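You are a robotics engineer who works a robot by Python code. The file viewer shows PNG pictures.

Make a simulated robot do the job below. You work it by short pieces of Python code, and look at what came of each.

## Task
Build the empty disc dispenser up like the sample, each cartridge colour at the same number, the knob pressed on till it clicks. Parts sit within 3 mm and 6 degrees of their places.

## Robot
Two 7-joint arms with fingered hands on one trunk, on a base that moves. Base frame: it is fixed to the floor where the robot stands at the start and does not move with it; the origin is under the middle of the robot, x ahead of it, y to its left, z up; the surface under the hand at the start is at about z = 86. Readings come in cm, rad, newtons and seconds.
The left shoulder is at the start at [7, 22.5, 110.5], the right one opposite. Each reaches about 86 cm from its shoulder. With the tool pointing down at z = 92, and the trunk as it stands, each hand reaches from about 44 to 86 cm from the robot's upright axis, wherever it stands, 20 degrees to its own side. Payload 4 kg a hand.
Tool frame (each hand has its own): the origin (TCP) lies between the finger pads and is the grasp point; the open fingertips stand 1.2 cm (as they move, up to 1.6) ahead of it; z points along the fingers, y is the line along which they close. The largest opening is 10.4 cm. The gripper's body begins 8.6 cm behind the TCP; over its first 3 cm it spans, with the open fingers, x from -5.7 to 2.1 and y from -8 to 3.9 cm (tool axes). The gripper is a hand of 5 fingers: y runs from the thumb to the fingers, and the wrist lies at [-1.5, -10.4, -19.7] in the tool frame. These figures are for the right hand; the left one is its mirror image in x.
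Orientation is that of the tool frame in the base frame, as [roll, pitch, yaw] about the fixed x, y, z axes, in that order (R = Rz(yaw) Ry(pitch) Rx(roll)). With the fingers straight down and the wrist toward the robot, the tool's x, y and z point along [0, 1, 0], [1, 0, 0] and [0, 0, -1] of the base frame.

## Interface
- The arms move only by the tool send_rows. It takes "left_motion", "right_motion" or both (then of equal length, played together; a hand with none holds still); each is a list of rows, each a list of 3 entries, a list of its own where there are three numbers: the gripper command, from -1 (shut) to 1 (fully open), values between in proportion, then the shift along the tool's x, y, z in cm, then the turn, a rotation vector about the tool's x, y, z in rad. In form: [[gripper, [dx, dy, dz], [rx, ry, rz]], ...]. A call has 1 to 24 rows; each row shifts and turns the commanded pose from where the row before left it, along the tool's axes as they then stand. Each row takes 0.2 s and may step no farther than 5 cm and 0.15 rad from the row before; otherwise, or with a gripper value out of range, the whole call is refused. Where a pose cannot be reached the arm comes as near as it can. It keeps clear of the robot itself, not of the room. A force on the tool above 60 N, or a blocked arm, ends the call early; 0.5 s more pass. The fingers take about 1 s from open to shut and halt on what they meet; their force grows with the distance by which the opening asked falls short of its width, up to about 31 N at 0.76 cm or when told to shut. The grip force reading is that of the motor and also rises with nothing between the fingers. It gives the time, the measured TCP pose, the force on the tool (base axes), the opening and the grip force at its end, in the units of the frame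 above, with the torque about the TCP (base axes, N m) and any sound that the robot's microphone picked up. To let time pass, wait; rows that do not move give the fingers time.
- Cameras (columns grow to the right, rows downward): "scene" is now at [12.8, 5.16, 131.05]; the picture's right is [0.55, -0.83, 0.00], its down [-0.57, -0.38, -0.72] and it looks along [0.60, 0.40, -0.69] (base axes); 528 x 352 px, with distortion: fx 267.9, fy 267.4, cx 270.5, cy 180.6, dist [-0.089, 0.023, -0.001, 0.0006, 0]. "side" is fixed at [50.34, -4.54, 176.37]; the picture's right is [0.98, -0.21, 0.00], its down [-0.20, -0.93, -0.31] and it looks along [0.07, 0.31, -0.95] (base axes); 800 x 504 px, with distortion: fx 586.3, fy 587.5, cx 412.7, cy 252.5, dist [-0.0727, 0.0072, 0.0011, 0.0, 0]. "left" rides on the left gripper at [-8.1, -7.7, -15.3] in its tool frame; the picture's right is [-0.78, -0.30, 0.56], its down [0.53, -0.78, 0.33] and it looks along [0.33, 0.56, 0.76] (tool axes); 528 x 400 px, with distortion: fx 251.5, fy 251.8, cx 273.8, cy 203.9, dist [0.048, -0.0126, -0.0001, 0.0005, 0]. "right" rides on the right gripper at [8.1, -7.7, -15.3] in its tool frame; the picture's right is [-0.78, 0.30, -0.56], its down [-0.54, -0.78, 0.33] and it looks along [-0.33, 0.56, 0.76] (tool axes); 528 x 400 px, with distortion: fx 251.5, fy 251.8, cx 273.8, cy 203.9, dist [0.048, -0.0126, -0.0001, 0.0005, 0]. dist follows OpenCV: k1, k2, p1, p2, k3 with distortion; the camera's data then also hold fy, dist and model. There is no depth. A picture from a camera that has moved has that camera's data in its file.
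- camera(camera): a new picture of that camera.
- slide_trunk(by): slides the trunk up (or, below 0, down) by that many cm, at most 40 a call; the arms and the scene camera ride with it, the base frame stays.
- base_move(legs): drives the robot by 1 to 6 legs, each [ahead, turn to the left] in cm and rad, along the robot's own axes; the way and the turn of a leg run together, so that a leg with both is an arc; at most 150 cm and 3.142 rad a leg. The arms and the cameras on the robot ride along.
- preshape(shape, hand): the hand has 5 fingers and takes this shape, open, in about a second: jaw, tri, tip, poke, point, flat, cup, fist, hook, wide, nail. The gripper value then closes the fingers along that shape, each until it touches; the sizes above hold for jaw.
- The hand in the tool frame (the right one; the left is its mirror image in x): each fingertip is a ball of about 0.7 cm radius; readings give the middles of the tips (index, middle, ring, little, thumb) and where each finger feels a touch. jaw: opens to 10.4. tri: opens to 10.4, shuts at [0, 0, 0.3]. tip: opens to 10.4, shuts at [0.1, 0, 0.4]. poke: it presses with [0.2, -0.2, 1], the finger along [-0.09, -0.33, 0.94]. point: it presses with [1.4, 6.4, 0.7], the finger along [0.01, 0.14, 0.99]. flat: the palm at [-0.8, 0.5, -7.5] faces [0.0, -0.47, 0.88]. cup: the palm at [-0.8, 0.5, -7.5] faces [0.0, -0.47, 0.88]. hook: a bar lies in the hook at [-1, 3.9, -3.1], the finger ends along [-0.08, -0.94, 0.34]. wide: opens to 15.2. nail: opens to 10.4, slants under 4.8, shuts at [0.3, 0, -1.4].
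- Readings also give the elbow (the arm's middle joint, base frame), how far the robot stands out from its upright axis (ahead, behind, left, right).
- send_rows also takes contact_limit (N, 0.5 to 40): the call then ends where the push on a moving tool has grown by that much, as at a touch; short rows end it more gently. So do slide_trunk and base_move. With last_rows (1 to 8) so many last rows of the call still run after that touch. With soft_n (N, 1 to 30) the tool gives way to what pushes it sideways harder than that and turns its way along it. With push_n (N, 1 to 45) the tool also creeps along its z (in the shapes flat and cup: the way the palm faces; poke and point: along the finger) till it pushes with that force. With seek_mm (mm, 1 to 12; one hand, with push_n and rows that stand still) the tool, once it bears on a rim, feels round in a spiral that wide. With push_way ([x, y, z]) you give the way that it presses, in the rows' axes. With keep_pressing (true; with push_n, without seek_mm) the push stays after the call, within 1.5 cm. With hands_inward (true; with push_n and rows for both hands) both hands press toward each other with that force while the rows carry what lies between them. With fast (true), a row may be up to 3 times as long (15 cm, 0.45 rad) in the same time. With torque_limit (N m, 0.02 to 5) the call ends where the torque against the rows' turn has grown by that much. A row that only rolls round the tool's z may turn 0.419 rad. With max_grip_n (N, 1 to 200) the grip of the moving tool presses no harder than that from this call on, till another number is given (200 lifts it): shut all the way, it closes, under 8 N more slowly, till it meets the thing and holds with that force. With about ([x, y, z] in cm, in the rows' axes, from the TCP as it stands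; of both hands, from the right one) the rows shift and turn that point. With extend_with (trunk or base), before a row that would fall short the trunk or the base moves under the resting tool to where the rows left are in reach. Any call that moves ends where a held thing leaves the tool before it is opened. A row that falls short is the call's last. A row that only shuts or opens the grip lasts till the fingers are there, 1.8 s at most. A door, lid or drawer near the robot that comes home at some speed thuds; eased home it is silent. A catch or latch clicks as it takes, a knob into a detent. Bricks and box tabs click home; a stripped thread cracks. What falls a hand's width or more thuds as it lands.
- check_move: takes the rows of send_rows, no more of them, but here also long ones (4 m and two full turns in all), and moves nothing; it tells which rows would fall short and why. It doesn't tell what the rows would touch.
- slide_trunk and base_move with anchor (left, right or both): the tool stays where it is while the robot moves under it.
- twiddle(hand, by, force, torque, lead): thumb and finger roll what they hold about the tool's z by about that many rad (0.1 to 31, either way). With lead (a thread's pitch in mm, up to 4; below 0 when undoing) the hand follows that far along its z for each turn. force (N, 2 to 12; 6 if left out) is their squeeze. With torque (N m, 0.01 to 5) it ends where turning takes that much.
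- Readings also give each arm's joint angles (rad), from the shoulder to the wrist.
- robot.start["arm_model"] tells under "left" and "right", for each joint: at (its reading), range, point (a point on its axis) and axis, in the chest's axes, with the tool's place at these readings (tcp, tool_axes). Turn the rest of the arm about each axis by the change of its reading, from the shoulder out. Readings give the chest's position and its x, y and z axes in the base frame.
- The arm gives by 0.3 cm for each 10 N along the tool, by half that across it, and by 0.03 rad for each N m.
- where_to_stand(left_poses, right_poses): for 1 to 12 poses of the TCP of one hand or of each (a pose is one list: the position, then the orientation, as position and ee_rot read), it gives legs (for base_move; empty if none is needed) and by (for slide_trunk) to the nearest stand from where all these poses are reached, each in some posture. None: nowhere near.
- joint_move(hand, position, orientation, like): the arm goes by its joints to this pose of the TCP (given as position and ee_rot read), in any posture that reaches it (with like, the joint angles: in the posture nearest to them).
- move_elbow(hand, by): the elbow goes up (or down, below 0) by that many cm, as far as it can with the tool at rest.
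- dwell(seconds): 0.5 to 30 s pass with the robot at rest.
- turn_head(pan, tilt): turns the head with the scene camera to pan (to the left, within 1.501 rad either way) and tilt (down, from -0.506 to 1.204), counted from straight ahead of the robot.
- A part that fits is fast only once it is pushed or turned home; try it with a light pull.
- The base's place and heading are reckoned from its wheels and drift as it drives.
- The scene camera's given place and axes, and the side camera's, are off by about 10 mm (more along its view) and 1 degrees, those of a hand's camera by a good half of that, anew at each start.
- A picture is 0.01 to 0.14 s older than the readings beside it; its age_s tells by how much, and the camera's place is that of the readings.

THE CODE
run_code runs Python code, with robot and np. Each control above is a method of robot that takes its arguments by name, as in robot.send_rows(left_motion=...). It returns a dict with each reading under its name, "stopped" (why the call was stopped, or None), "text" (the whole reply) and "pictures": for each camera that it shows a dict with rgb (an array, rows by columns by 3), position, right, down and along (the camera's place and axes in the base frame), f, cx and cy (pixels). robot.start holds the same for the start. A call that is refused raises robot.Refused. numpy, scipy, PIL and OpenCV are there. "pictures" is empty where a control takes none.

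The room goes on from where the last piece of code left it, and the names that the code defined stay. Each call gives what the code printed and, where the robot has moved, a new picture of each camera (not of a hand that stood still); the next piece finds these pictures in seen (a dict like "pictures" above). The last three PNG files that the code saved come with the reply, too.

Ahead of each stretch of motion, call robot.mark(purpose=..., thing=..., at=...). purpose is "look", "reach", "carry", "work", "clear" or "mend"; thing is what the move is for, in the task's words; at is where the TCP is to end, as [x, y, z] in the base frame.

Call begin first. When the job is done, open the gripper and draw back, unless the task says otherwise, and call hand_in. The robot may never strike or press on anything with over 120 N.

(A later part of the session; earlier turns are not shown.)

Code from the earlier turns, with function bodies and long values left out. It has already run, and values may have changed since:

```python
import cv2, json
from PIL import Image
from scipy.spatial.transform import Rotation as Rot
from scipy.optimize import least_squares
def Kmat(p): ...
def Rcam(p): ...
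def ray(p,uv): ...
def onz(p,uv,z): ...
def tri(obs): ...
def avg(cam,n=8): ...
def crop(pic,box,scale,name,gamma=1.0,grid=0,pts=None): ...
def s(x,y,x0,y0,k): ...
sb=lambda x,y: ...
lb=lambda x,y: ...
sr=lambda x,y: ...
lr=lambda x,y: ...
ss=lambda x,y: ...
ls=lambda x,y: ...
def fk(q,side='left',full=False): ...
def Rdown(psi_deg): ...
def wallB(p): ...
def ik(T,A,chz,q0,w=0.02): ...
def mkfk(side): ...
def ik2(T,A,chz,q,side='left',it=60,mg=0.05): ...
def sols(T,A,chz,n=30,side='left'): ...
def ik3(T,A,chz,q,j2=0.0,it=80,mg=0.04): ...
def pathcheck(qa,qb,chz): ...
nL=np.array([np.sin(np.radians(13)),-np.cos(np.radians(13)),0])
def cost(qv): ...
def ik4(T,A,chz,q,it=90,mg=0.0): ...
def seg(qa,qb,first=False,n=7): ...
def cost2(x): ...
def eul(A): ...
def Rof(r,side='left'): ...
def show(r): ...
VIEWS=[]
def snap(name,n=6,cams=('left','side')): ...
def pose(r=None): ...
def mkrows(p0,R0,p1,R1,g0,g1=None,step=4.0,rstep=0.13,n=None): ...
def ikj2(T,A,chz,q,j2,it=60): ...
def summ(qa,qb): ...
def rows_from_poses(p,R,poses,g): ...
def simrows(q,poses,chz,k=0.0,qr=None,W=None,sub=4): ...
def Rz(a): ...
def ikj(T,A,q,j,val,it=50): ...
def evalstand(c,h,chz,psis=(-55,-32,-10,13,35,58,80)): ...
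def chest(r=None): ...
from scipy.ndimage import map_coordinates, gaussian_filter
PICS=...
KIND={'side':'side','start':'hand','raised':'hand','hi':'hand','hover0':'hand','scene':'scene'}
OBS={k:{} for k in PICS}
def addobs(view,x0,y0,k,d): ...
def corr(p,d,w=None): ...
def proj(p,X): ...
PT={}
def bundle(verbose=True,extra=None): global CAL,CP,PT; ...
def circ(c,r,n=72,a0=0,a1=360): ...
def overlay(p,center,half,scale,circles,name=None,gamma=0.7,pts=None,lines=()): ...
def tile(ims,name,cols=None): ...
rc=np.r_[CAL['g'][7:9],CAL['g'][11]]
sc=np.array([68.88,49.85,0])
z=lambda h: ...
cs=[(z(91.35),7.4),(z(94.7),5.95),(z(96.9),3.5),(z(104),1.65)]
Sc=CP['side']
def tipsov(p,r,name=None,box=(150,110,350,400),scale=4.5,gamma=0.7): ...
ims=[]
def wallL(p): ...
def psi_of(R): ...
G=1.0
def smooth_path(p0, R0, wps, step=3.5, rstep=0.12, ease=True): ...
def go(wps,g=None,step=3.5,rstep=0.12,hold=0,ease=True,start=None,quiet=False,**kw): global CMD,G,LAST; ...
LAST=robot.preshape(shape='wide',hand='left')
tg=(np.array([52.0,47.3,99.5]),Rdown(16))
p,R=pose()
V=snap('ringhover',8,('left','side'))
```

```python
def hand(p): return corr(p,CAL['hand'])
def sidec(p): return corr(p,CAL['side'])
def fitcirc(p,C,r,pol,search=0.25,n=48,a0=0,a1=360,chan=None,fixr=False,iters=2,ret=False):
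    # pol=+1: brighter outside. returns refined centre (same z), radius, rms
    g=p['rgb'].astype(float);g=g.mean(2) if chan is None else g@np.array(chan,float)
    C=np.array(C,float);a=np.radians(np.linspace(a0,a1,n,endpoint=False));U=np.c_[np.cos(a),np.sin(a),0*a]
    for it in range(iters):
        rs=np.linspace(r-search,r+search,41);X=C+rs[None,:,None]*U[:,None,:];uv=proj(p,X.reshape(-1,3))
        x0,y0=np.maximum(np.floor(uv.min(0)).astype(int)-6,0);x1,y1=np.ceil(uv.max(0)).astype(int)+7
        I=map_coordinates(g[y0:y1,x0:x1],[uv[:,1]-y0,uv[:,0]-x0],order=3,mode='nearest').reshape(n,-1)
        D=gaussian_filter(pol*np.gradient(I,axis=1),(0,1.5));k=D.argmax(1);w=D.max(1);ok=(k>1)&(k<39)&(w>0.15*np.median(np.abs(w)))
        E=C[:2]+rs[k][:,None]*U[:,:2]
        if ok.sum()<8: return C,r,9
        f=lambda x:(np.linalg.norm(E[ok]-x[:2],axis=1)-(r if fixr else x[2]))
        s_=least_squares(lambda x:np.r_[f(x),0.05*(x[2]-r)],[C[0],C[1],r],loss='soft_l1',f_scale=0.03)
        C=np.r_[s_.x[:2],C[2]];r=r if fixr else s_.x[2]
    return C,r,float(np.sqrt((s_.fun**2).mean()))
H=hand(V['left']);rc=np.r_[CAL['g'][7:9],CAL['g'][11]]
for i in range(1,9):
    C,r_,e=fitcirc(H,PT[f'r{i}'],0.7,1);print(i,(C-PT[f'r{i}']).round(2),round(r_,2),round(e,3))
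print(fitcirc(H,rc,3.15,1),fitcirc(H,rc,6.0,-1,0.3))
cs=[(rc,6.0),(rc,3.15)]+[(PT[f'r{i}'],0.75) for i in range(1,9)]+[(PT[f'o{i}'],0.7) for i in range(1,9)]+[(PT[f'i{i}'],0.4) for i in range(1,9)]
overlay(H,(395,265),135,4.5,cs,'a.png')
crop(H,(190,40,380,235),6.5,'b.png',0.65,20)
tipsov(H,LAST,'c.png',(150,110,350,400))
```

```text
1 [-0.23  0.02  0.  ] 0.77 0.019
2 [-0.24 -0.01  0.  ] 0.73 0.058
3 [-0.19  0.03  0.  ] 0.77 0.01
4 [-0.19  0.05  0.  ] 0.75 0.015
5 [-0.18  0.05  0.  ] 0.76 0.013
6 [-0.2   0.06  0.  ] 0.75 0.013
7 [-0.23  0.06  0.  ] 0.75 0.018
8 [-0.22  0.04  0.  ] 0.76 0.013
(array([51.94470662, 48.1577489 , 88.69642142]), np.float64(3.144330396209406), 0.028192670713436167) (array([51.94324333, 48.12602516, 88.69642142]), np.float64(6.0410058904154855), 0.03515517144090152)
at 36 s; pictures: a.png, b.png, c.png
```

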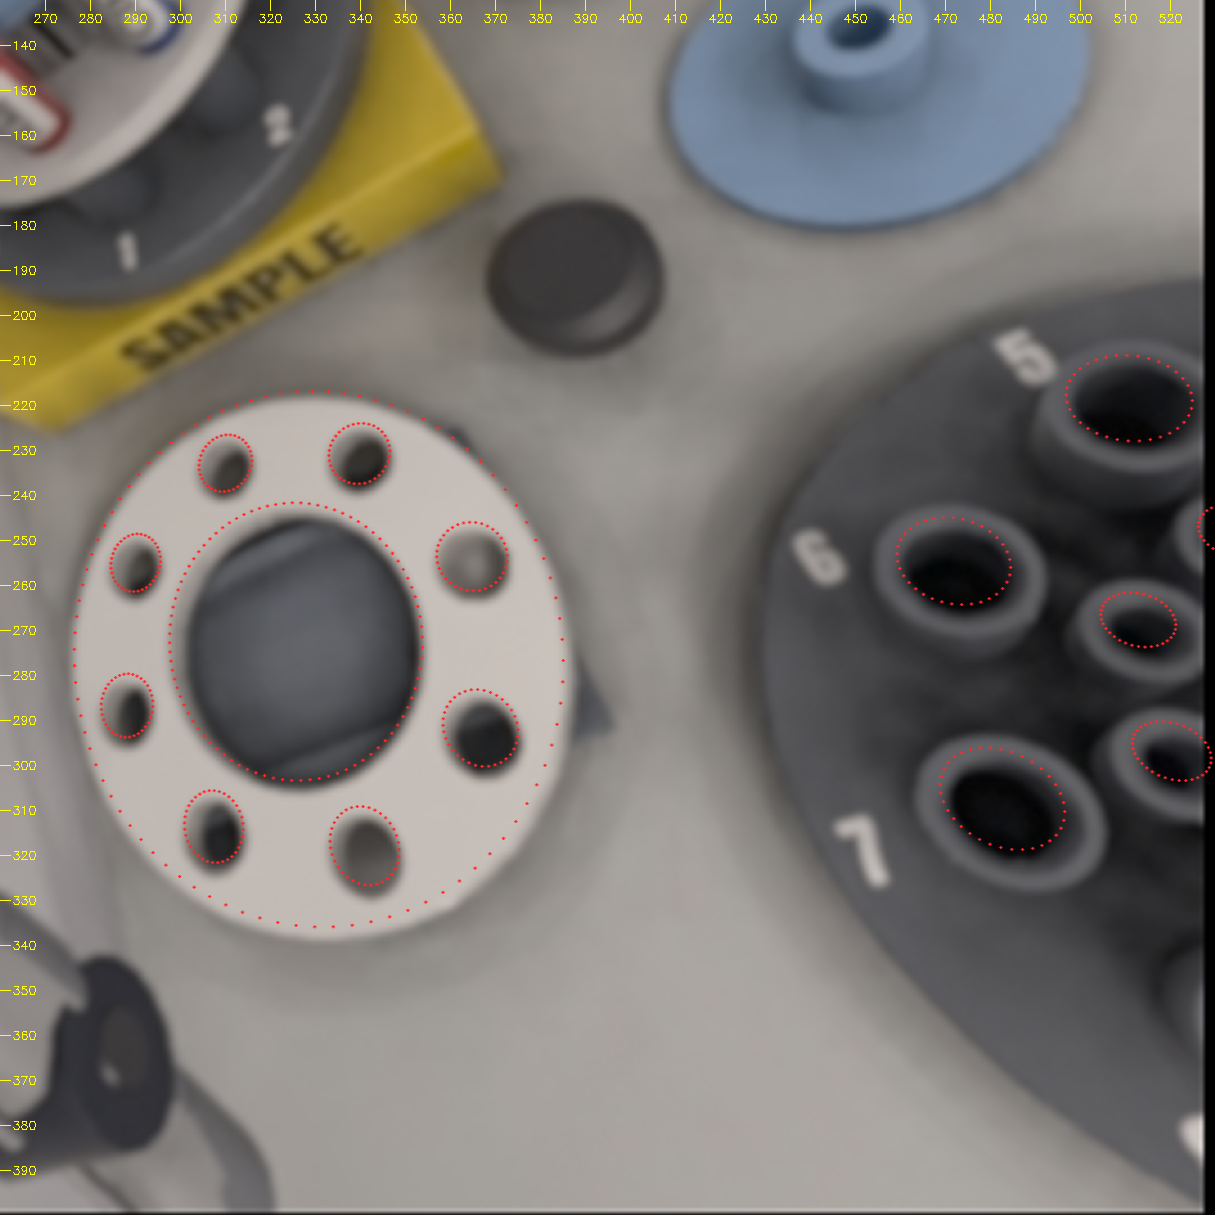

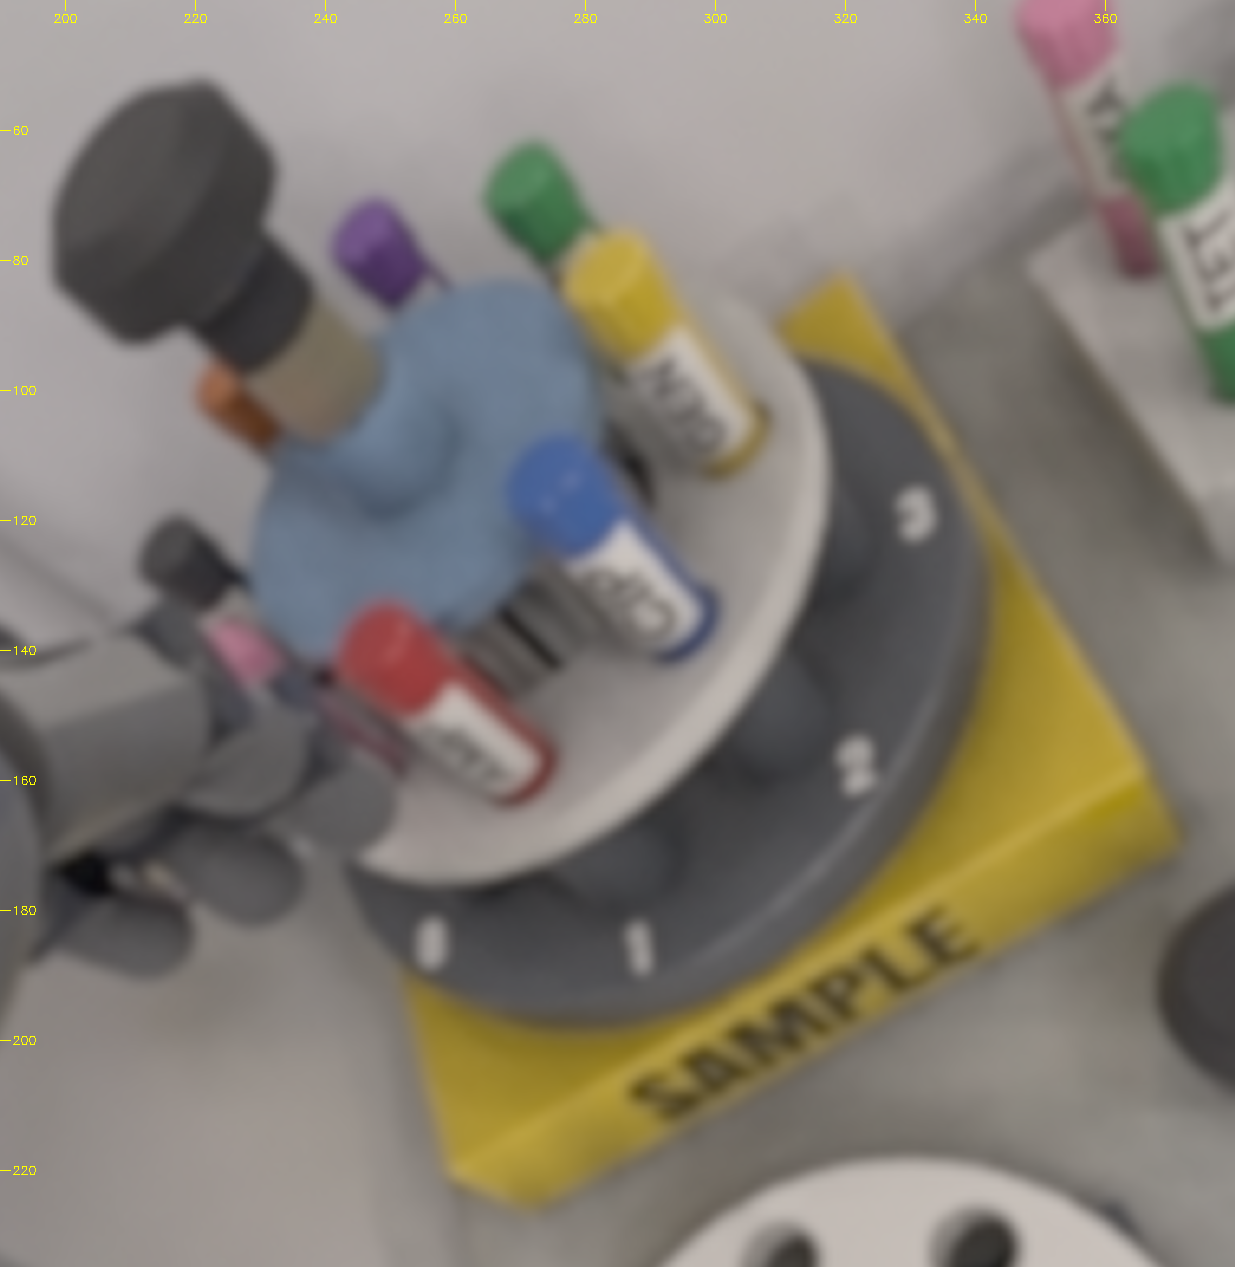

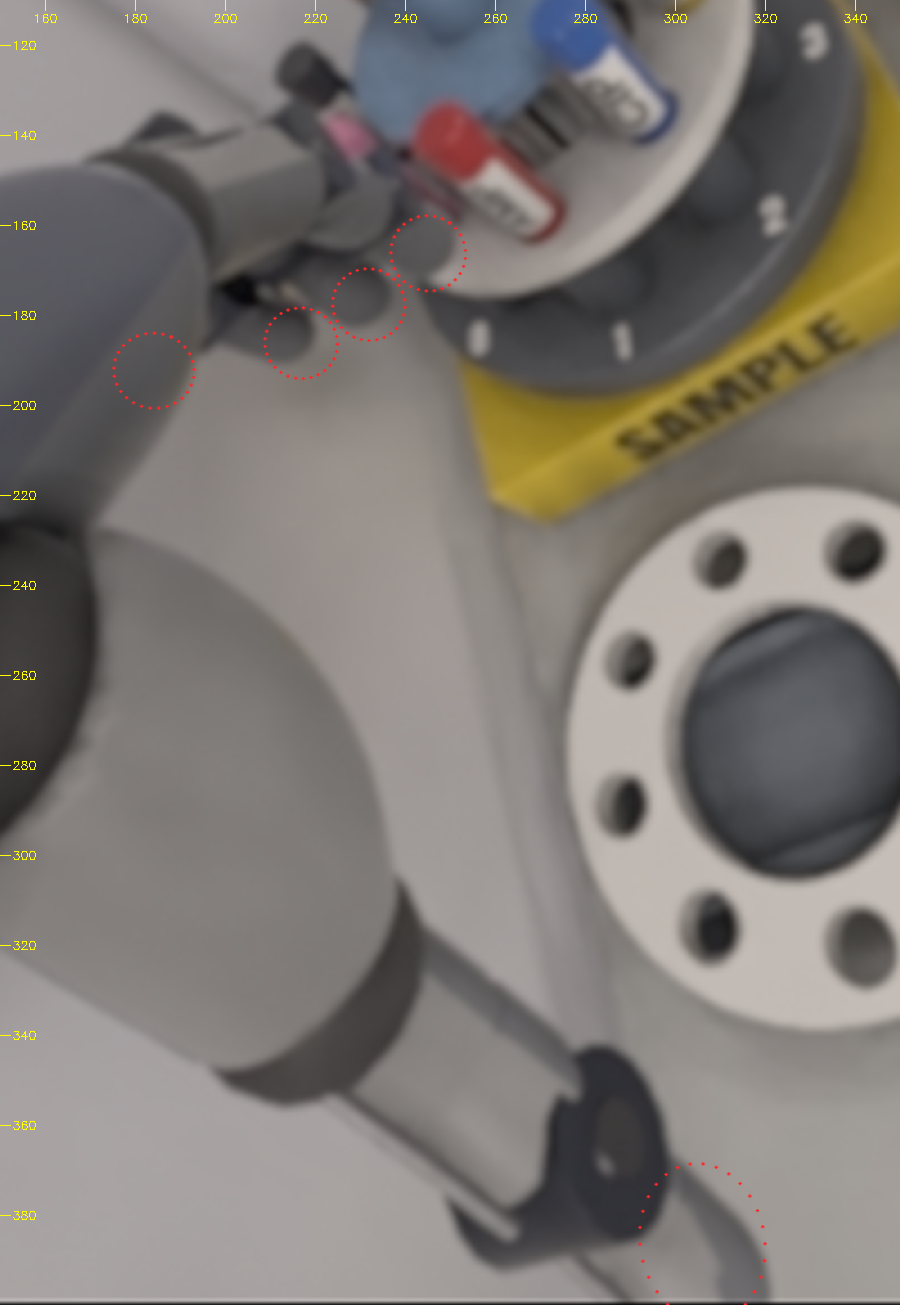

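```python
def blob(p,uv,rad,pol=1):
    g=p['rgb'].astype(float).mean(2)*pol;u,v=uv
    for it in range(4):
        x0,y0=int(u-rad-2),int(v-rad-2)
        if x0<0 or y0<0 or u+rad+3>g.shape[1] or v+rad+3>g.shape[0]: return None
        Y,X=np.mgrid[y0:int(v+rad+3),x0:int(u+rad+3)];I=g[Y,X];m=(X-u)**2+(Y-v)**2<=rad*rad
        lo_,hi_=np.percentile(I[m],30),I[m].max();w=np.clip(I-lo_-0.25*(hi_-lo_),0,None)*m
        u,v=(w*X).sum()/w.sum(),(w*Y).sum()/w.sum()
    return (u,v)
def addview(name,pic,kind='hand'):
    PICS[name]=pic;KIND[name]=kind;OBS[name]={}
def autocirc(view,names,r,pol=1,maxe=0.05,pre=None,**kw):
    p=CP[view] if view in CP else hand(PICS[view])
    for n in names:
        C,r_,e=fitcirc(p,PT[n]+(0 if pre is None else np.array(pre)),r,pol,**kw)
        ok=e<maxe and abs(r_-r)<0.12
        if ok: OBS[view][n]=tuple(proj(p,C)[0])
        print(f'{view}:{n} d={(C-PT[n])[:2].round(2)} r={r_:.2f} e={e:.3f}',"" if ok else 'REJ',end=' | ')
    print()
addview('ringhover',V['left'])
RN=[f'r{i}' for i in range(1,9)];ON=[f'o{i}' for i in range(1,9)];IN=[f'i{i}' for i in range(1,9)]
autocirc('ringhover',RN,0.75,pre=[-0.2,0,0])
autocirc('ringhover',['o5','o6','o7'],0.68,pre=[-0.1,0,0],search=0.2)
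autocirc('ringhover',['i6'],0.4,pre=[-0.1,0,0],search=0.15)
autocirc('side',RN,0.75);autocirc('start',RN,0.75)
autocirc('side',ON,0.68,search=0.2);autocirc('start',ON,0.68,search=0.2)
addobs('ringhover',190,40,6.5,dict(s_n1=(639,948),s_n2=(857,766),s_n3=(915,514)))
addobs('ringhover',260,130,4.5,dict(plate=(860,27),n5=(1025,357)))
TIPOBS=[(VIEWS[4]['r'],'hi',[(258.3,186.3),(243.8,197.8),(226.8,205.8)]),(V['r'],'ringhover',[(244.2,163.7),(230.0,175.3),(213.5,184.0)])]
def tipextra(c,P):
    out=[]
    for r,v,uv in TIPOBS:
        p_,R_=pose(r);out.append(((proj(corr(PICS[v],c['hand']),p_+np.array(r['left_fingertips'][:3])@R_.T)-uv)/4).ravel())
    return np.concatenate(out)
bundle(extra=tipextra)
print({n:PT[n].round(2).tolist() for n in ('post','plate','bush','n1','red')})
```

```text
ringhover:r1 d=[-0.23  0.02] r=0.77 e=0.017  | ringhover:r2 d=[-0.23 -0.  ] r=0.74 e=0.056 REJ | ringhover:r3 d=[-0.19  0.03] r=0.77 e=0.009  | ringhover:r4 d=[-0.19  0.05] r=0.75 e=0.016  | ringhover:r5 d=[-0.18  0.05] r=0.76 e=0.014  | ringhover:r6 d=[-0.2   0.06] r=0.75 e=0.014  | ringhover:r7 d=[-0.22  0.06] r=0.75 e=0.019  | ringhover:r8 d=[-0.22  0.04] r=0.76 e=0.013  | 
ringhover:o5 d=[-0.16 -0.01] r=0.69 e=0.020  | ringhover:o6 d=[-0.19 -0.06] r=0.72 e=0.043  | ringhover:o7 d=[-0.23 -0.09] r=0.73 e=0.043  | 
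ringhover:i6 d=[-0.24 -0.07] r=0.43 e=0.033  | 
side:r1 d=[ 0.01 -0.02] r=0.80 e=0.046  | side:r2 d=[ 0.01 -0.02] r=0.78 e=0.023  | side:r3 d=[-0.02 -0.04] r=0.77 e=0.028  | side:r4 d=[-0.01 -0.02] r=0.80 e=0.021  | side:r5 d=[-0.01 -0.01] r=0.78 e=0.021  | side:r6 d=[-0.01 -0.02] r=0.78 e=0.044  | side:r7 d=[ 0.02 -0.  ] r=0.79 e=0.020  | side:r8 d=[0.04 0.  ] r=0.79 e=0.032  | 
start:r1 d=[-0.03  0.04] r=0.68 e=0.023  | start:r2 d=[-0.03  0.01] r=0.66 e=0.048  | start:r3 d=[0.01 0.05] r=0.73 e=0.019  | start:r4 d=[0.03 0.05] r=0.68 e=0.014  | start:r5 d=[0.03 0.05] r=0.69 e=0.028  | start:r6 d=[0.03 0.05] r=0.69 e=0.014  | start:r7 d=[0.01 0.06] r=0.69 e=0.020  | start:r8 d=[-0.01  0.03] r=0.68 e=0.026  | 
side:o1 d=[-0.03 -0.02] r=0.73 e=0.022  | side:o2 d=[-0.01 -0.04] r=0.72 e=0.016  | side:o3 d=[ 0.   -0.01] r=0.72 e=0.031  | side:o4 d=[-0.03  0.01] r=0.74 e=0.022  | side:o5 d=[ 0.01 -0.02] r=0.72 e=0.033  | side:o6 d=[ 0.03 -0.03] r=0.71 e=0.016  | side:o7 d=[-0.   -0.04] r=0.72 e=0.017  | side:o8 d=[-0.01 -0.03] r=0.72 e=0.023  | 
start:o1 d=[-0.03 -0.02] r=0.69 e=0.030  | start:o2 d=[-0.01 -0.02] r=0.69 e=0.041  | start:o3 d=[0.   0.01] r=0.67 e=0.045  | start:o4 d=[ 0.04 -0.02] r=0.67 e=0.031  | start:o5 d=[0.04 0.03] r=0.64 e=0.036  | start:o6 d=[0.02 0.02] r=0.64 e=0.025  | start:o7 d=[0.01 0.01] r=0.65 e=0.034  | start:o8 d=[-0.01 -0.  ] r=0.67 e=0.024  | 
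hand [ 0.155  0.131  0.441 -0.003 -0.004 -0.009]
side [-3.280e-01  1.267e+00 -1.386e+00  1.000e-03 -0.000e+00  5.000e-03]
scene [ 0.447 -0.666 -0.615 -0.01  -0.001 -0.001]
old [ 0.079 -0.225  0.     0.     0.    -0.006]
g [ 48.348  31.769 192.668   4.606  90.922   2.398  90.566  51.858  48.02
 192.434   4.624  88.613]
sd hand [0.15  0.14  0.34  0.002 0.002 0.003] sd g [0.21 0.24 0.2  0.01 0.25 0.01 0.25 0.22 0.24 0.22 0.01 0.26]
side rms 0.22 [] 
start rms 0.27 [] [-0.001  0.009 -0.013 -0.001 -0.002  0.001]
raised rms 0.28 [('post', np.float64(1.0))] [-0.002 -0.012  0.007  0.001  0.     0.   ]
hi rms 0.23 [] [-0.006 -0.004  0.016  0.001 -0.001 -0.001]
hover0 rms 0.24 [] [-0.005  0.012 -0.021 -0.002  0.001 -0.001]
scene rms 0.27 [] 
ringhover rms 0.31 [] [ 0.012 -0.005  0.014  0.001  0.002  0.   ]
{'post': [48.34, 31.76, 99.09], 'plate': [62.16, 33.46, 88.92], 'bush': [65.59, 19.77, 88.2], 'n1': [41.96, 30.38, 88.27], 'red': [72.68, 25.86, 94.62]}
at 36 s; pictures: none, as the robot has not moved
```

```python
Rg=Rdown(16);rc=np.r_[CAL['g'][7:9],0];Tg=rc-0.15*Rg[:,0]-0.05*Rg[:,1]
go([(Tg+[0,0,92.0],Rg)],g=0.76,step=3)
go([(Tg+[0,0,87.95],Rg)],step=1.2,contact_limit=5)
print(LAST['left_fingertips'])
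V=snap('ringdown',6,('left','side'))
crop(V['left'],(150,80,528,400),3.3,'a.png',0.7,20);crop(V['side'],(290,50,440,190),7,'b.png',0.7,10)
```

```text
t 37.0 stopped None pos [51.85, 47.67, 91.9] rot [3.141, 0.003, 1.85] F [0.5, 0.2, -0.8] T [-0.01, 0.02, -0.01] open 13.27 grip 0.0
  q [0.956, 1.602, -1.676, 1.279, 1.911, -0.248, -0.089] elbow [18.74, 37.1, 130.29] wall 10.6 chest [4.54, -17.22, 131.3]
  err [-0.   -0.19 -0.1 ] [-0.16 -0.08 -0.  ]
t 39.2 stopped None pos [52.03, 47.92, 87.9] rot [3.141, 0.003, 1.85] F [0.9, -0.1, 0.7] T [0.01, -0.01, 0.0] open 13.32 grip 0.0
  q [0.864, 1.508, -1.691, 1.169, 2.251, -0.169, -0.391] elbow [20.71, 36.44, 128.54] wall 11.7 chest [4.53, -17.22, 131.3]
  err [ 0.18  0.06 -0.05] [-0.16 -0.08 -0.  ]
[[-0.6, 7.26, -0.54], [1.18, 7.41, -0.57], [2.73, 7.39, -0.87], [4.38, 7.03, -3.01], [-0.05, -7.42, -0.7]]
at 39 s; pictures: scene, left, side, a.png, b.png
```

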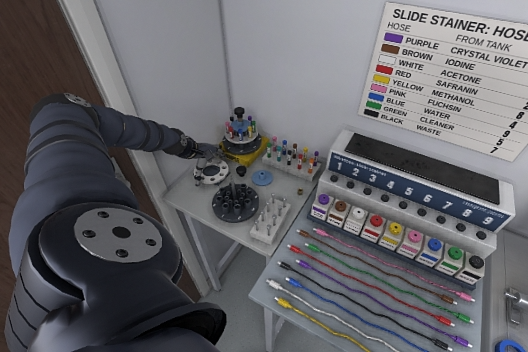

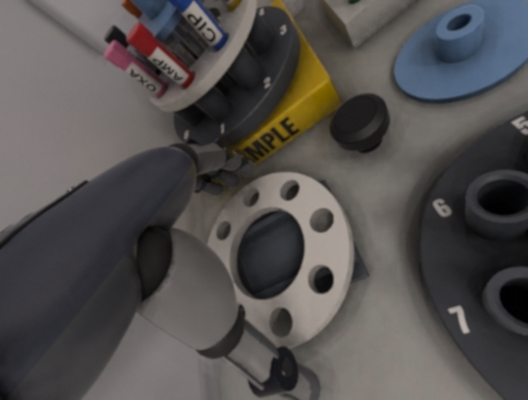

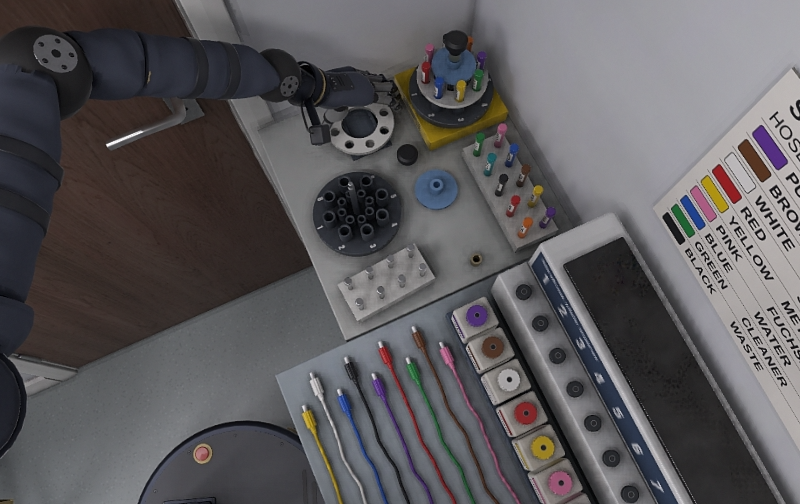

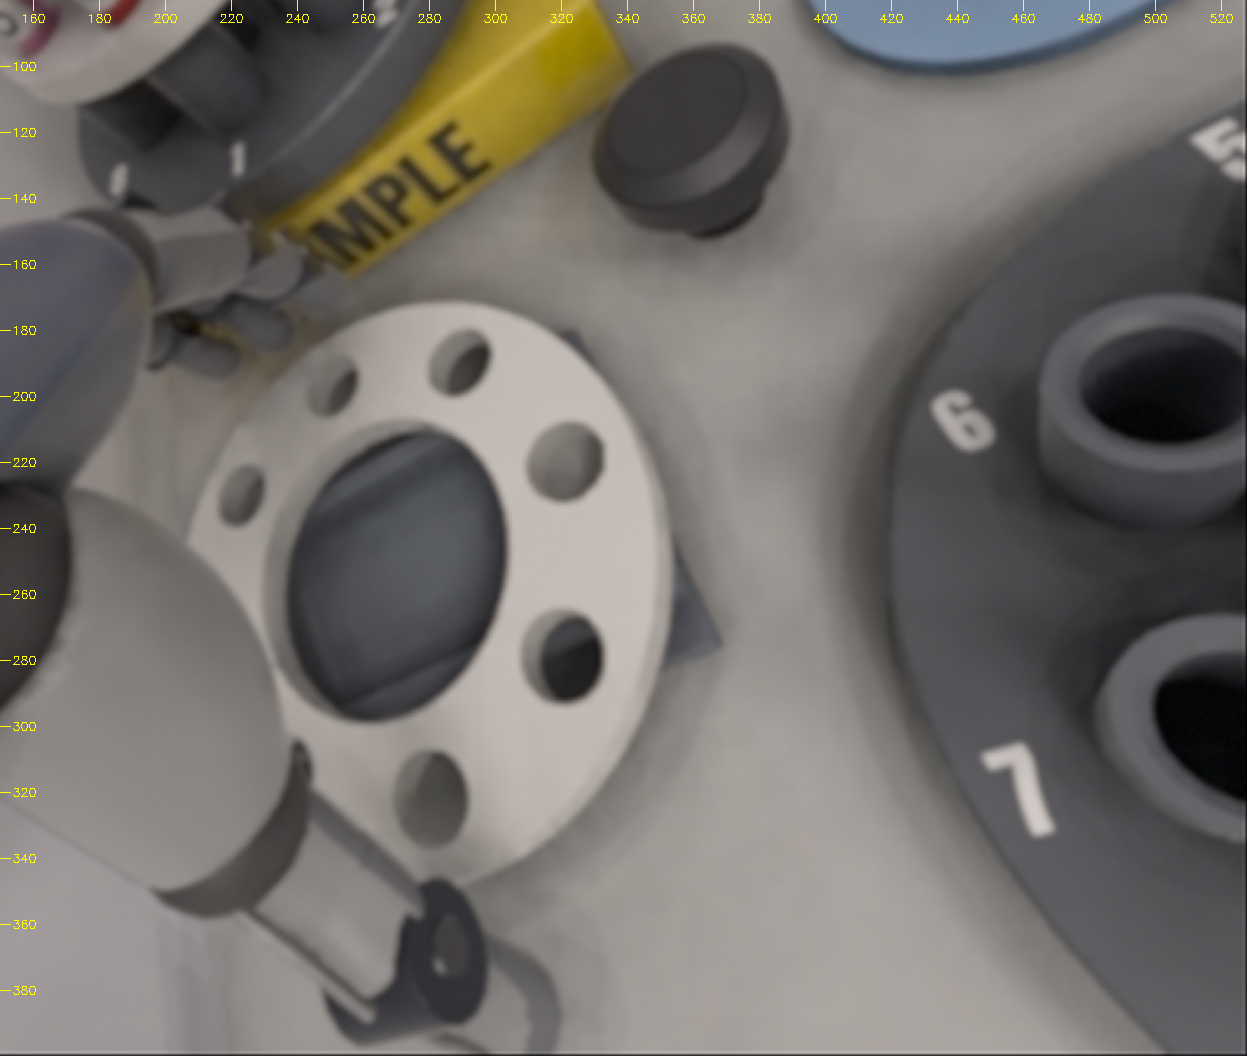

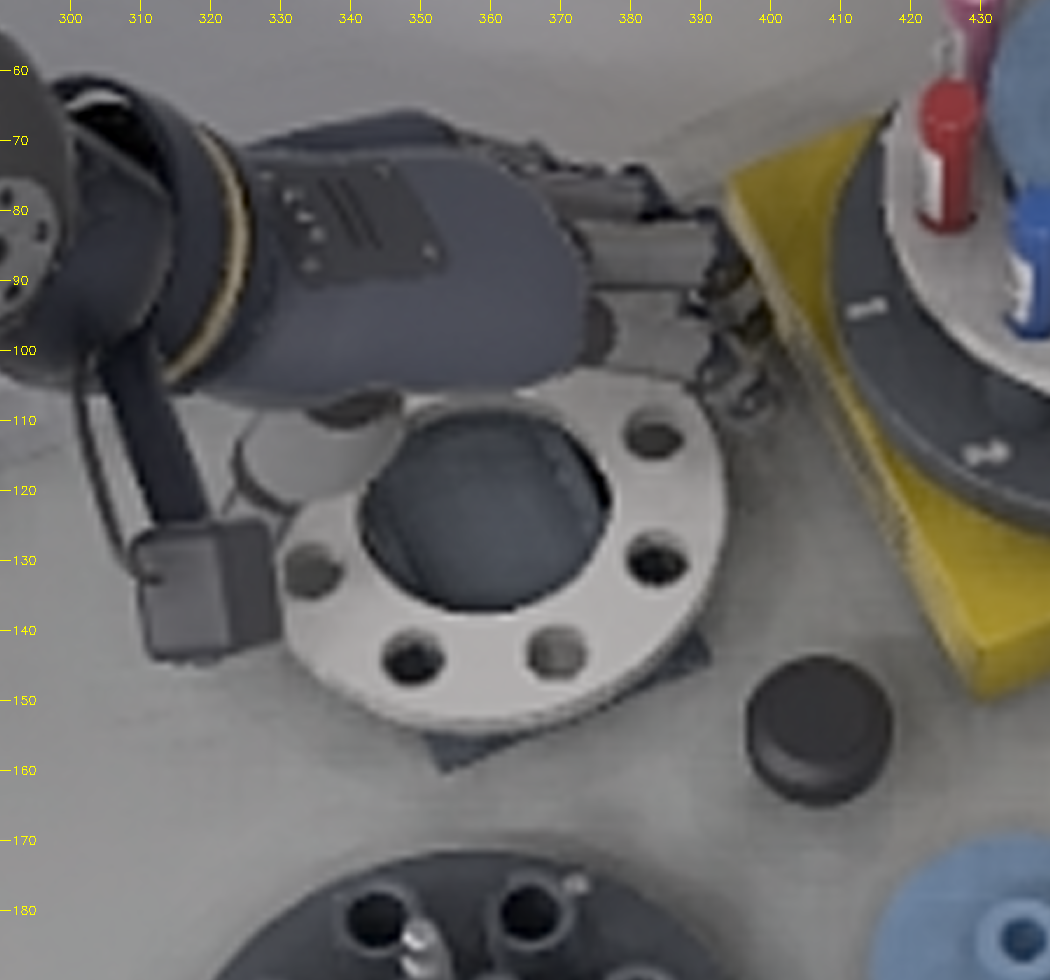

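```python
addview('ringdown',V['left'])
autocirc('ringdown',RN[:6],0.75)
autocirc('ringdown',['o6'],0.68,search=0.2)
addobs('ringdown',150,80,3.3,dict(s_n1=(238,159)))
bundle(extra=tipextra)
p,R=pose();print('ring in tool',R.T@(np.r_[CAL['g'][7:9],CAL['g'][11]-0.32]-p))
```

```text
ringdown:r1 d=[ 0.02 -0.04] r=0.80 e=0.011  | ringdown:r2 d=[ 0.06 -0.06] r=0.80 e=0.006  | ringdown:r3 d=[ 0.1  -0.07] r=0.80 e=0.007  | ringdown:r4 d=[ 0.13 -0.03] r=0.79 e=0.009  | ringdown:r5 d=[0.12 0.01] r=0.80 e=0.029  | ringdown:r6 d=[0.09 0.03] r=0.79 e=0.011  | 
ringdown:o6 d=[ 0.12 -0.14] r=0.70 e=0.031  | 
hand [ 0.149  0.149  0.439 -0.002 -0.004 -0.009]
side [-2.350e-01  1.201e+00 -1.291e+00  1.000e-03 -1.000e-03  5.000e-03]
scene [ 0.483 -0.758 -0.516 -0.01  -0.001 -0.001]
old [ 0.152 -0.269  0.     0.     0.    -0.005]
g [ 48.38   31.719 192.662   4.596  91.046   2.393  90.683  51.869  47.916
 192.442   4.612  88.753]
sd hand [0.148 0.138 0.339 0.002 0.002 0.003] sd g [0.21 0.23 0.19 0.01 0.25 0.01 0.25 0.21 0.23 0.2  0.01 0.25]
side rms 0.22 [] 
start rms 0.27 [] [-0.003  0.007 -0.022 -0.001 -0.002  0.001]
raised rms 0.28 [('post', np.float64(1.0))] [ 0.004 -0.008  0.022  0.001  0.001  0.   ]
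hi rms 0.23 [] [-0.008 -0.003  0.018  0.    -0.002 -0.001]
hover0 rms 0.24 [] [-0.01   0.009 -0.03  -0.002  0.    -0.002]
scene rms 0.27 [] 
ringhover rms 0.34 [('o5', np.float64(0.9))] [ 0.019 -0.04  -0.027  0.002  0.002 -0.001]
ringdown rms 0.14 [] [-0.003  0.035  0.042  0.    -0.     0.002]
ring in tool [ 0.03891057 -0.15573855 -0.53300936]
at 39 s; pictures: none, as the robot has not moved
```

```python
LAST=robot.send_rows(left_motion=[[0.7,[0,-0.1,-0.15],[0,0,0]],[0.62,[0,0,0],[0,0,0]],[0.3,[0,0,0],[0,0,0]],[0.3,[0,0,0],[0,0,0]]],max_grip_n=10);G=0.3
print(LAST['text'])
V=snap('ringgrip',4,('left',))
crop(V['left'],(150,120,400,400),4,'a.png',0.7,20)
```

```text
time_s: 41.1
left_position: [51.78, 47.78, 88.07]
left_ee_rot: [3.136, 0.002, 1.85]
left_wrist_force: [-0.9, -1.2, 3.5]
left_mean force: [-0.26, 0.14, 2.35]
left_wrist_torque: [0.04, -0.1, -0.04]
left_opening: 11.64
left_finger_force: 10.2
left_shape: wide
left_fingertips: [[-0.58, 6.42, -0.08], [1.08, 6.65, 0.02], [2.73, 6.26, -0.07], [4.23, 5.76, -2.02], [-0.02, -6.16, 0.04]]
left_touch: [[-0.48, 6.09, 0.23], [0.98, 6.18, 0.3], [2.51, 5.83, 0.18], -, [-0.04, -5.63, 0.12]]
left_joint angles: [0.871, 1.518, -1.696, 1.183, 2.227, -0.166, -0.368]
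left_elbow: [20.44, 36.65, 128.94]
right_position: [41.7, -20.75, 139.18]
right_ee_rot: [-3.142, -0.003, 1.458]
right_wrist_force: [0.1, -0.6, -0.6]
right_mean force: [0.05, 0.44, -0.01]
right_wrist_torque: [-0.03, -0.03, 0.0]
right_opening: 10.36
right_finger_force: 0.1
right_shape: jaw
right_fingertips: [[0.63, 5.86, 0.32], [-1.17, 5.86, 0.37], [-2.82, 5.86, -0.01], [-4.22, 5.68, -1.9], [0.01, -5.9, 0.2]]
right_joint angles: [2.176, 0.283, -1.206, 1.909, 1.653, -1.915, 1.634]
right_elbow: [34.12, -50.59, 150.42]
left joints allow a turn about the tool's z of: [0.0, 0.0]
trunk travel left (down, up): [-80.9, 13.1]
robot x, y, heading: [4.74, -17.53, -0.113]
stands out: [46.9, 27.0, 77.2, 36.5]
chest position: [4.49, -17.27, 131.3]
chest axes: [[0.9935, -0.114, 0.0002], [0.114, 0.9935, 0.0002], [-0.0002, -0.0001, 1.0]]
head pan, tilt: [0.852, 0.798]
stops so far: 1
at 41 s; pictures: scene, left, side, a.png
```

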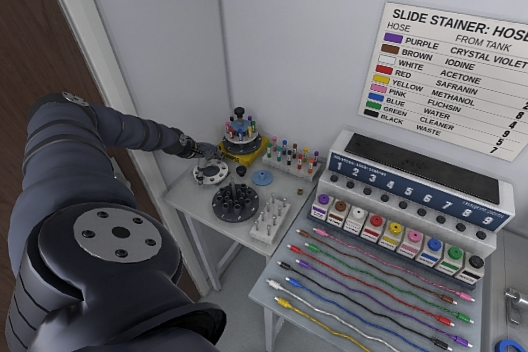

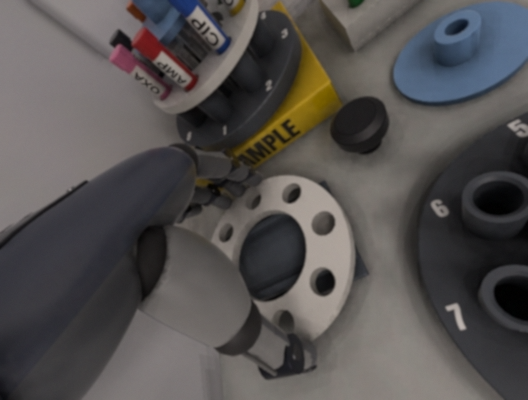

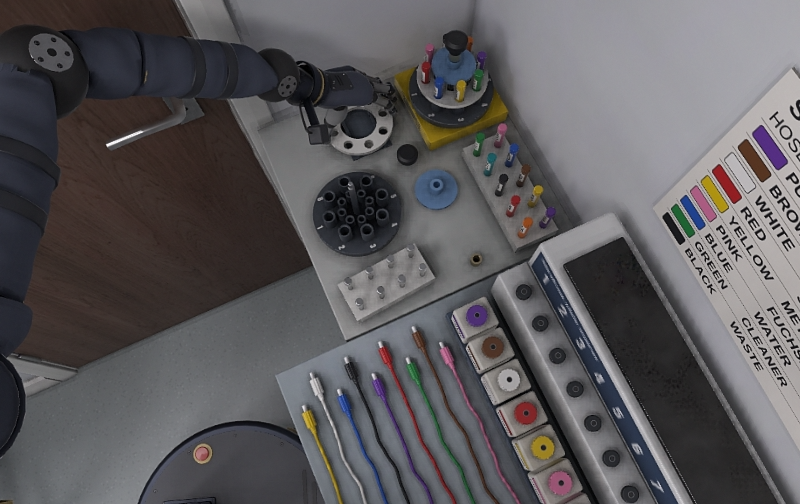

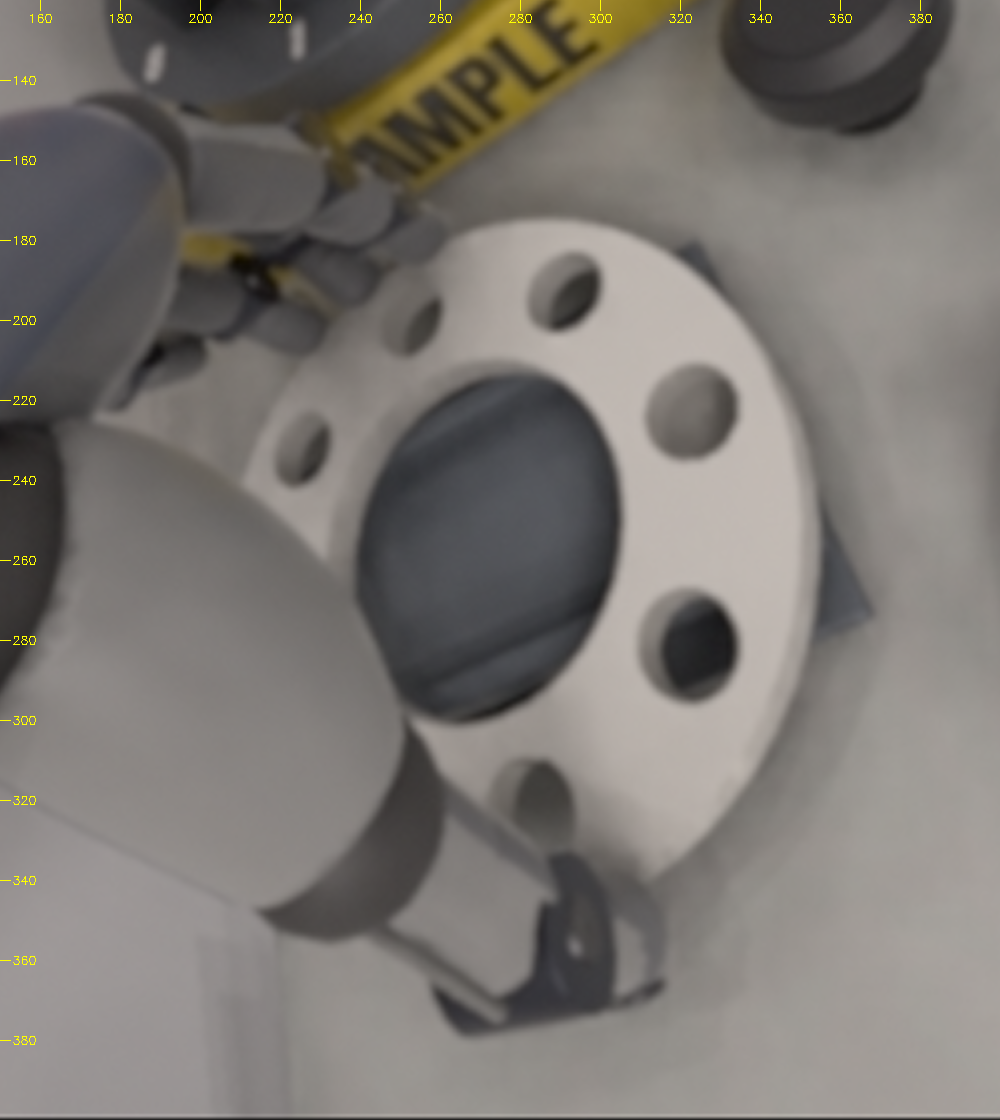

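```python
RG=LAST;tc=np.array([t for t in LAST['left_touch'] if t is not None and not isinstance(t,str)]);print(tc)
f=least_squares(lambda x:np.linalg.norm(tc[:,:2]-x[:2],axis=1)-x[2],[0,0,6]);print('touch circle',f.x,f.fun.round(2))
tp=np.array(LAST['left_fingertips'])[[0,1,2,4]]
H=hand(V['left']);p,R=pose()
uvs=[];ids=[]
for i in range(6):
    C,r_,e=fitcirc(H,PT[RN[i]]+[0,0,0],0.79,1,iters=3,search=0.3);print(i+1,(C-PT[RN[i]]).round(2),round(r_,2),round(e,3))
    if e<0.05: uvs.append(proj(H,C)[0]);ids.append(i)
def ringpose(H,uvs,ids,x0,tilt=True):
    def pts(x):
        a=np.radians(x[3]+45*np.array(ids));L=4.6*np.c_[np.cos(a),np.sin(a),0*a]
        return x[:3]+L@Rot.from_rotvec([x[4],x[5],0]).as_matrix().T
    s_=least_squares(lambda x:np.r_[(proj(H,pts(x))-uvs).ravel()/0.15,x[4:6]/(0.05 if tilt else 1e-4)],x0)
    return s_.x,np.abs(s_.fun[:-2]).max()*0.15
x,e=ringpose(H,np.array(uvs),ids,np.r_[CAL['g'][7:9],CAL['g'][11],CAL['g'][9],0,0],False);print(x.round(3),e)
print('vision ring top centre in tool',R.T@(x[:3]-p))
```

```text
[[-0.48  6.09  0.23]
 [ 0.98  6.18  0.3 ]
 [ 2.51  5.83  0.18]
 [-0.04 -5.63  0.12]]
touch circle [0.51855868 0.26336315 5.91952262] [-0.01  0.02 -0.01  0.  ]
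1 [-0.14 -0.09  0.  ] 0.78 0.065
2 [-0.15 -0.06  0.  ] 0.78 0.008
3 [-0.19 -0.06  0.  ] 0.78 0.006
4 [-0.21 -0.06  0.  ] 0.77 0.01
5 [-0.23 -0.08  0.  ] 0.78 0.042
6 [-0.19 -0.12  0.  ] 0.77 0.015
[ 51.718  47.886  88.668 192.483   0.     -0.   ] 0.11685016736714715
vision ring top centre in tool [ 0.11740463 -0.02727545 -0.59821601]
at 41 s; pictures: none, as the robot has not moved
```

```python
Rct=Rcam(V['left'])@R   # rows: camera axes in tool frame
T_TOUCH=CAL['hand'][:3]@Rct+np.array([0.40,0.29,0.78])
print(T_TOUCH)
def extra2(c,P): return np.r_[tipextra(c,P),(c['hand'][:3]@Rct-T_TOUCH)/[0.15,0.07,0.08]]
robot.mark(purpose='mend',thing='grip on the guide ring',at=[51.8,47.85,87.5])
LAST=robot.send_rows(left_motion=[[0.68,[0,0,0],[0,0,0]],[0.68,[0.1,0.1,0.3],[0,0,0]],[0.68,[0.05,0,0.28],[0,0,0]],[0.6,[0,0,0],[0,0,0]],[0.3,[0,0,0],[0,0,0]],[0.3,[0,0,0],[0,0,0]]],max_grip_n=10);G=0.3
show(LAST);print(LAST['left_fingertips'],LAST['left_touch'],LAST.get('left_mean force'))
bundle(extra=extra2)
```

```text
[0.51113852 0.37449017 1.24697603]
t 44.5 stopped None pos [51.9, 48.16, 87.61] rot [3.139, 0.001, 1.849] F [-2.1, -0.6, 2.6] T [0.02, 0.04, 0.02] open 11.09 grip 10.3
  q [0.84, 1.501, -1.674, 1.152, 2.318, -0.169, -0.456] elbow [20.82, 36.57, 128.61] wall 11.6 chest [4.47, -17.29, 131.3]
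[[-0.66, 6.65, 0.03], [1.11, 6.39, 0.2], [2.75, 5.98, 0.03], [4.31, 5.73, -1.94], [-0.11, -6.22, 0.04]] [[-0.51, 5.95, -0.48], [0.96, 5.91, 0.14], [2.46, 5.6, -0.03], None, [-0.06, -5.75, -0.32]] [0.06, -0.19, 1.85]
hand [ 1.750e-01  3.100e-01  1.252e+00 -1.000e-03 -4.000e-03 -8.000e-03]
side [-0.195  0.996 -0.493  0.001 -0.     0.005]
scene [ 0.262 -0.598  0.272 -0.01  -0.001 -0.001]
old [ 0.038 -0.172  0.     0.     0.    -0.005]
g [ 48.602  32.14  192.614   4.595  90.371   2.393  90.008  52.106  48.331
 192.398   4.612  88.078]
sd hand [0.091 0.077 0.082 0.002 0.002 0.003] sd g [0.08 0.11 0.19 0.01 0.09 0.01 0.09 0.08 0.11 0.2  0.01 0.1 ]
side rms 0.22 [] 
start rms 0.27 [] [-0.002  0.007 -0.018 -0.001 -0.002  0.001]
raised rms 0.28 [('post', np.float64(1.0))] [ 0.006 -0.006  0.023  0.     0.001  0.001]
hi rms 0.23 [] [-0.006 -0.003  0.014  0.    -0.001 -0.001]
hover0 rms 0.24 [] [-0.008  0.008 -0.034 -0.002  0.    -0.002]
scene rms 0.26 [] 
ringhover rms 0.34 [('o5', np.float64(0.9))] [ 0.017 -0.037 -0.028  0.002  0.002 -0.001]
ringdown rms 0.14 [] [-0.009  0.032  0.045  0.    -0.     0.002]
at 45 s; pictures: scene, left, side
```

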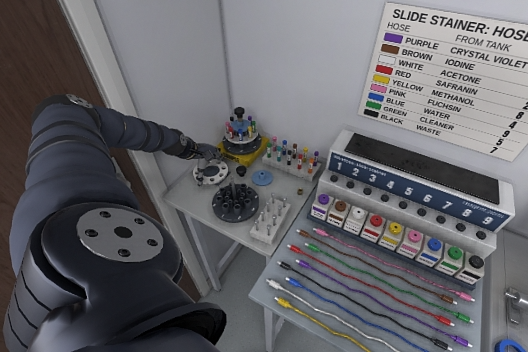

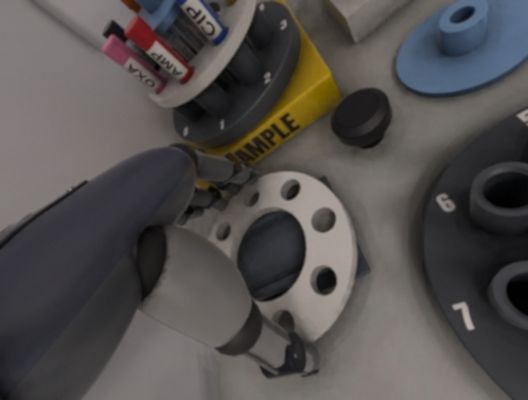

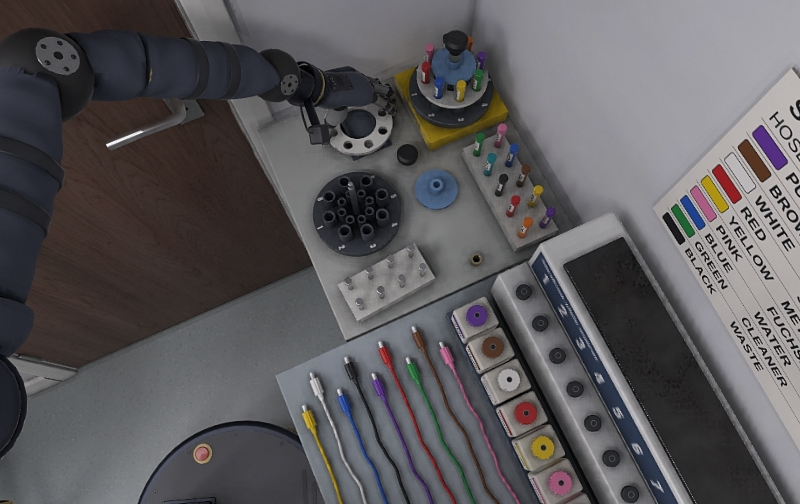

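```python
def chk(wps,**kw):
    p,R=pose();t=robot.check_move(left_motion=rows_from_poses(p,R,smooth_path(p,R,wps,**kw),G))['text'].split('\n')[0];print(t);return t.startswith('every')
BC=CAL['g'][:2].copy()
robot.mark(purpose='carry',thing='guide ring onto the sockets',at=[BC[0],BC[1],90.6])
p,R=pose()
wps=[(p+[0,0,1],R),(p+[0,0,3],R),(p+[-0.5,-2,9.5],Rdown(18)),(np.r_[p[:2]+[-1.5,-7],101.3],Rdown(32)),(np.r_[BC-0.4*Rdown(61.2)[:2,0],101.3],Rdown(61.2))]
if chk(wps,step=3):
    go(wps,step=3);print(LAST['left_touch'])
    V=snap('ringover',8,('left','side'))
    crop(V['left'],(150,100,470,400),4,'a.png',0.7,20);crop(V['side'],(280,110,450,280),6,'b.png',0.7,10)
```

```text
every row is in reach
t 47.8 stopped None pos [49.09, 31.86, 101.25] rot [-3.141, -0.006, 2.642] F [-0.4, 0.7, -0.9] T [-0.03, -0.05, 0.01] open 11.2 grip 10.1
  q [1.086, 1.658, -1.463, 2.08, 0.754, -1.339, 1.831] elbow [17.22, 37.33, 131.58] wall 10.0 chest [4.67, -17.11, 131.15]
  err [ 0.14 -0.09 -0.05] [0.14 0.32 0.18]
[[-0.44, 5.87, -0.3], [1.19, 5.91, 0.08], [2.57, 5.59, -0.09], None, [0.05, -5.72, -0.2]]
at 48 s; pictures: scene, left, side, a.png, b.png
```

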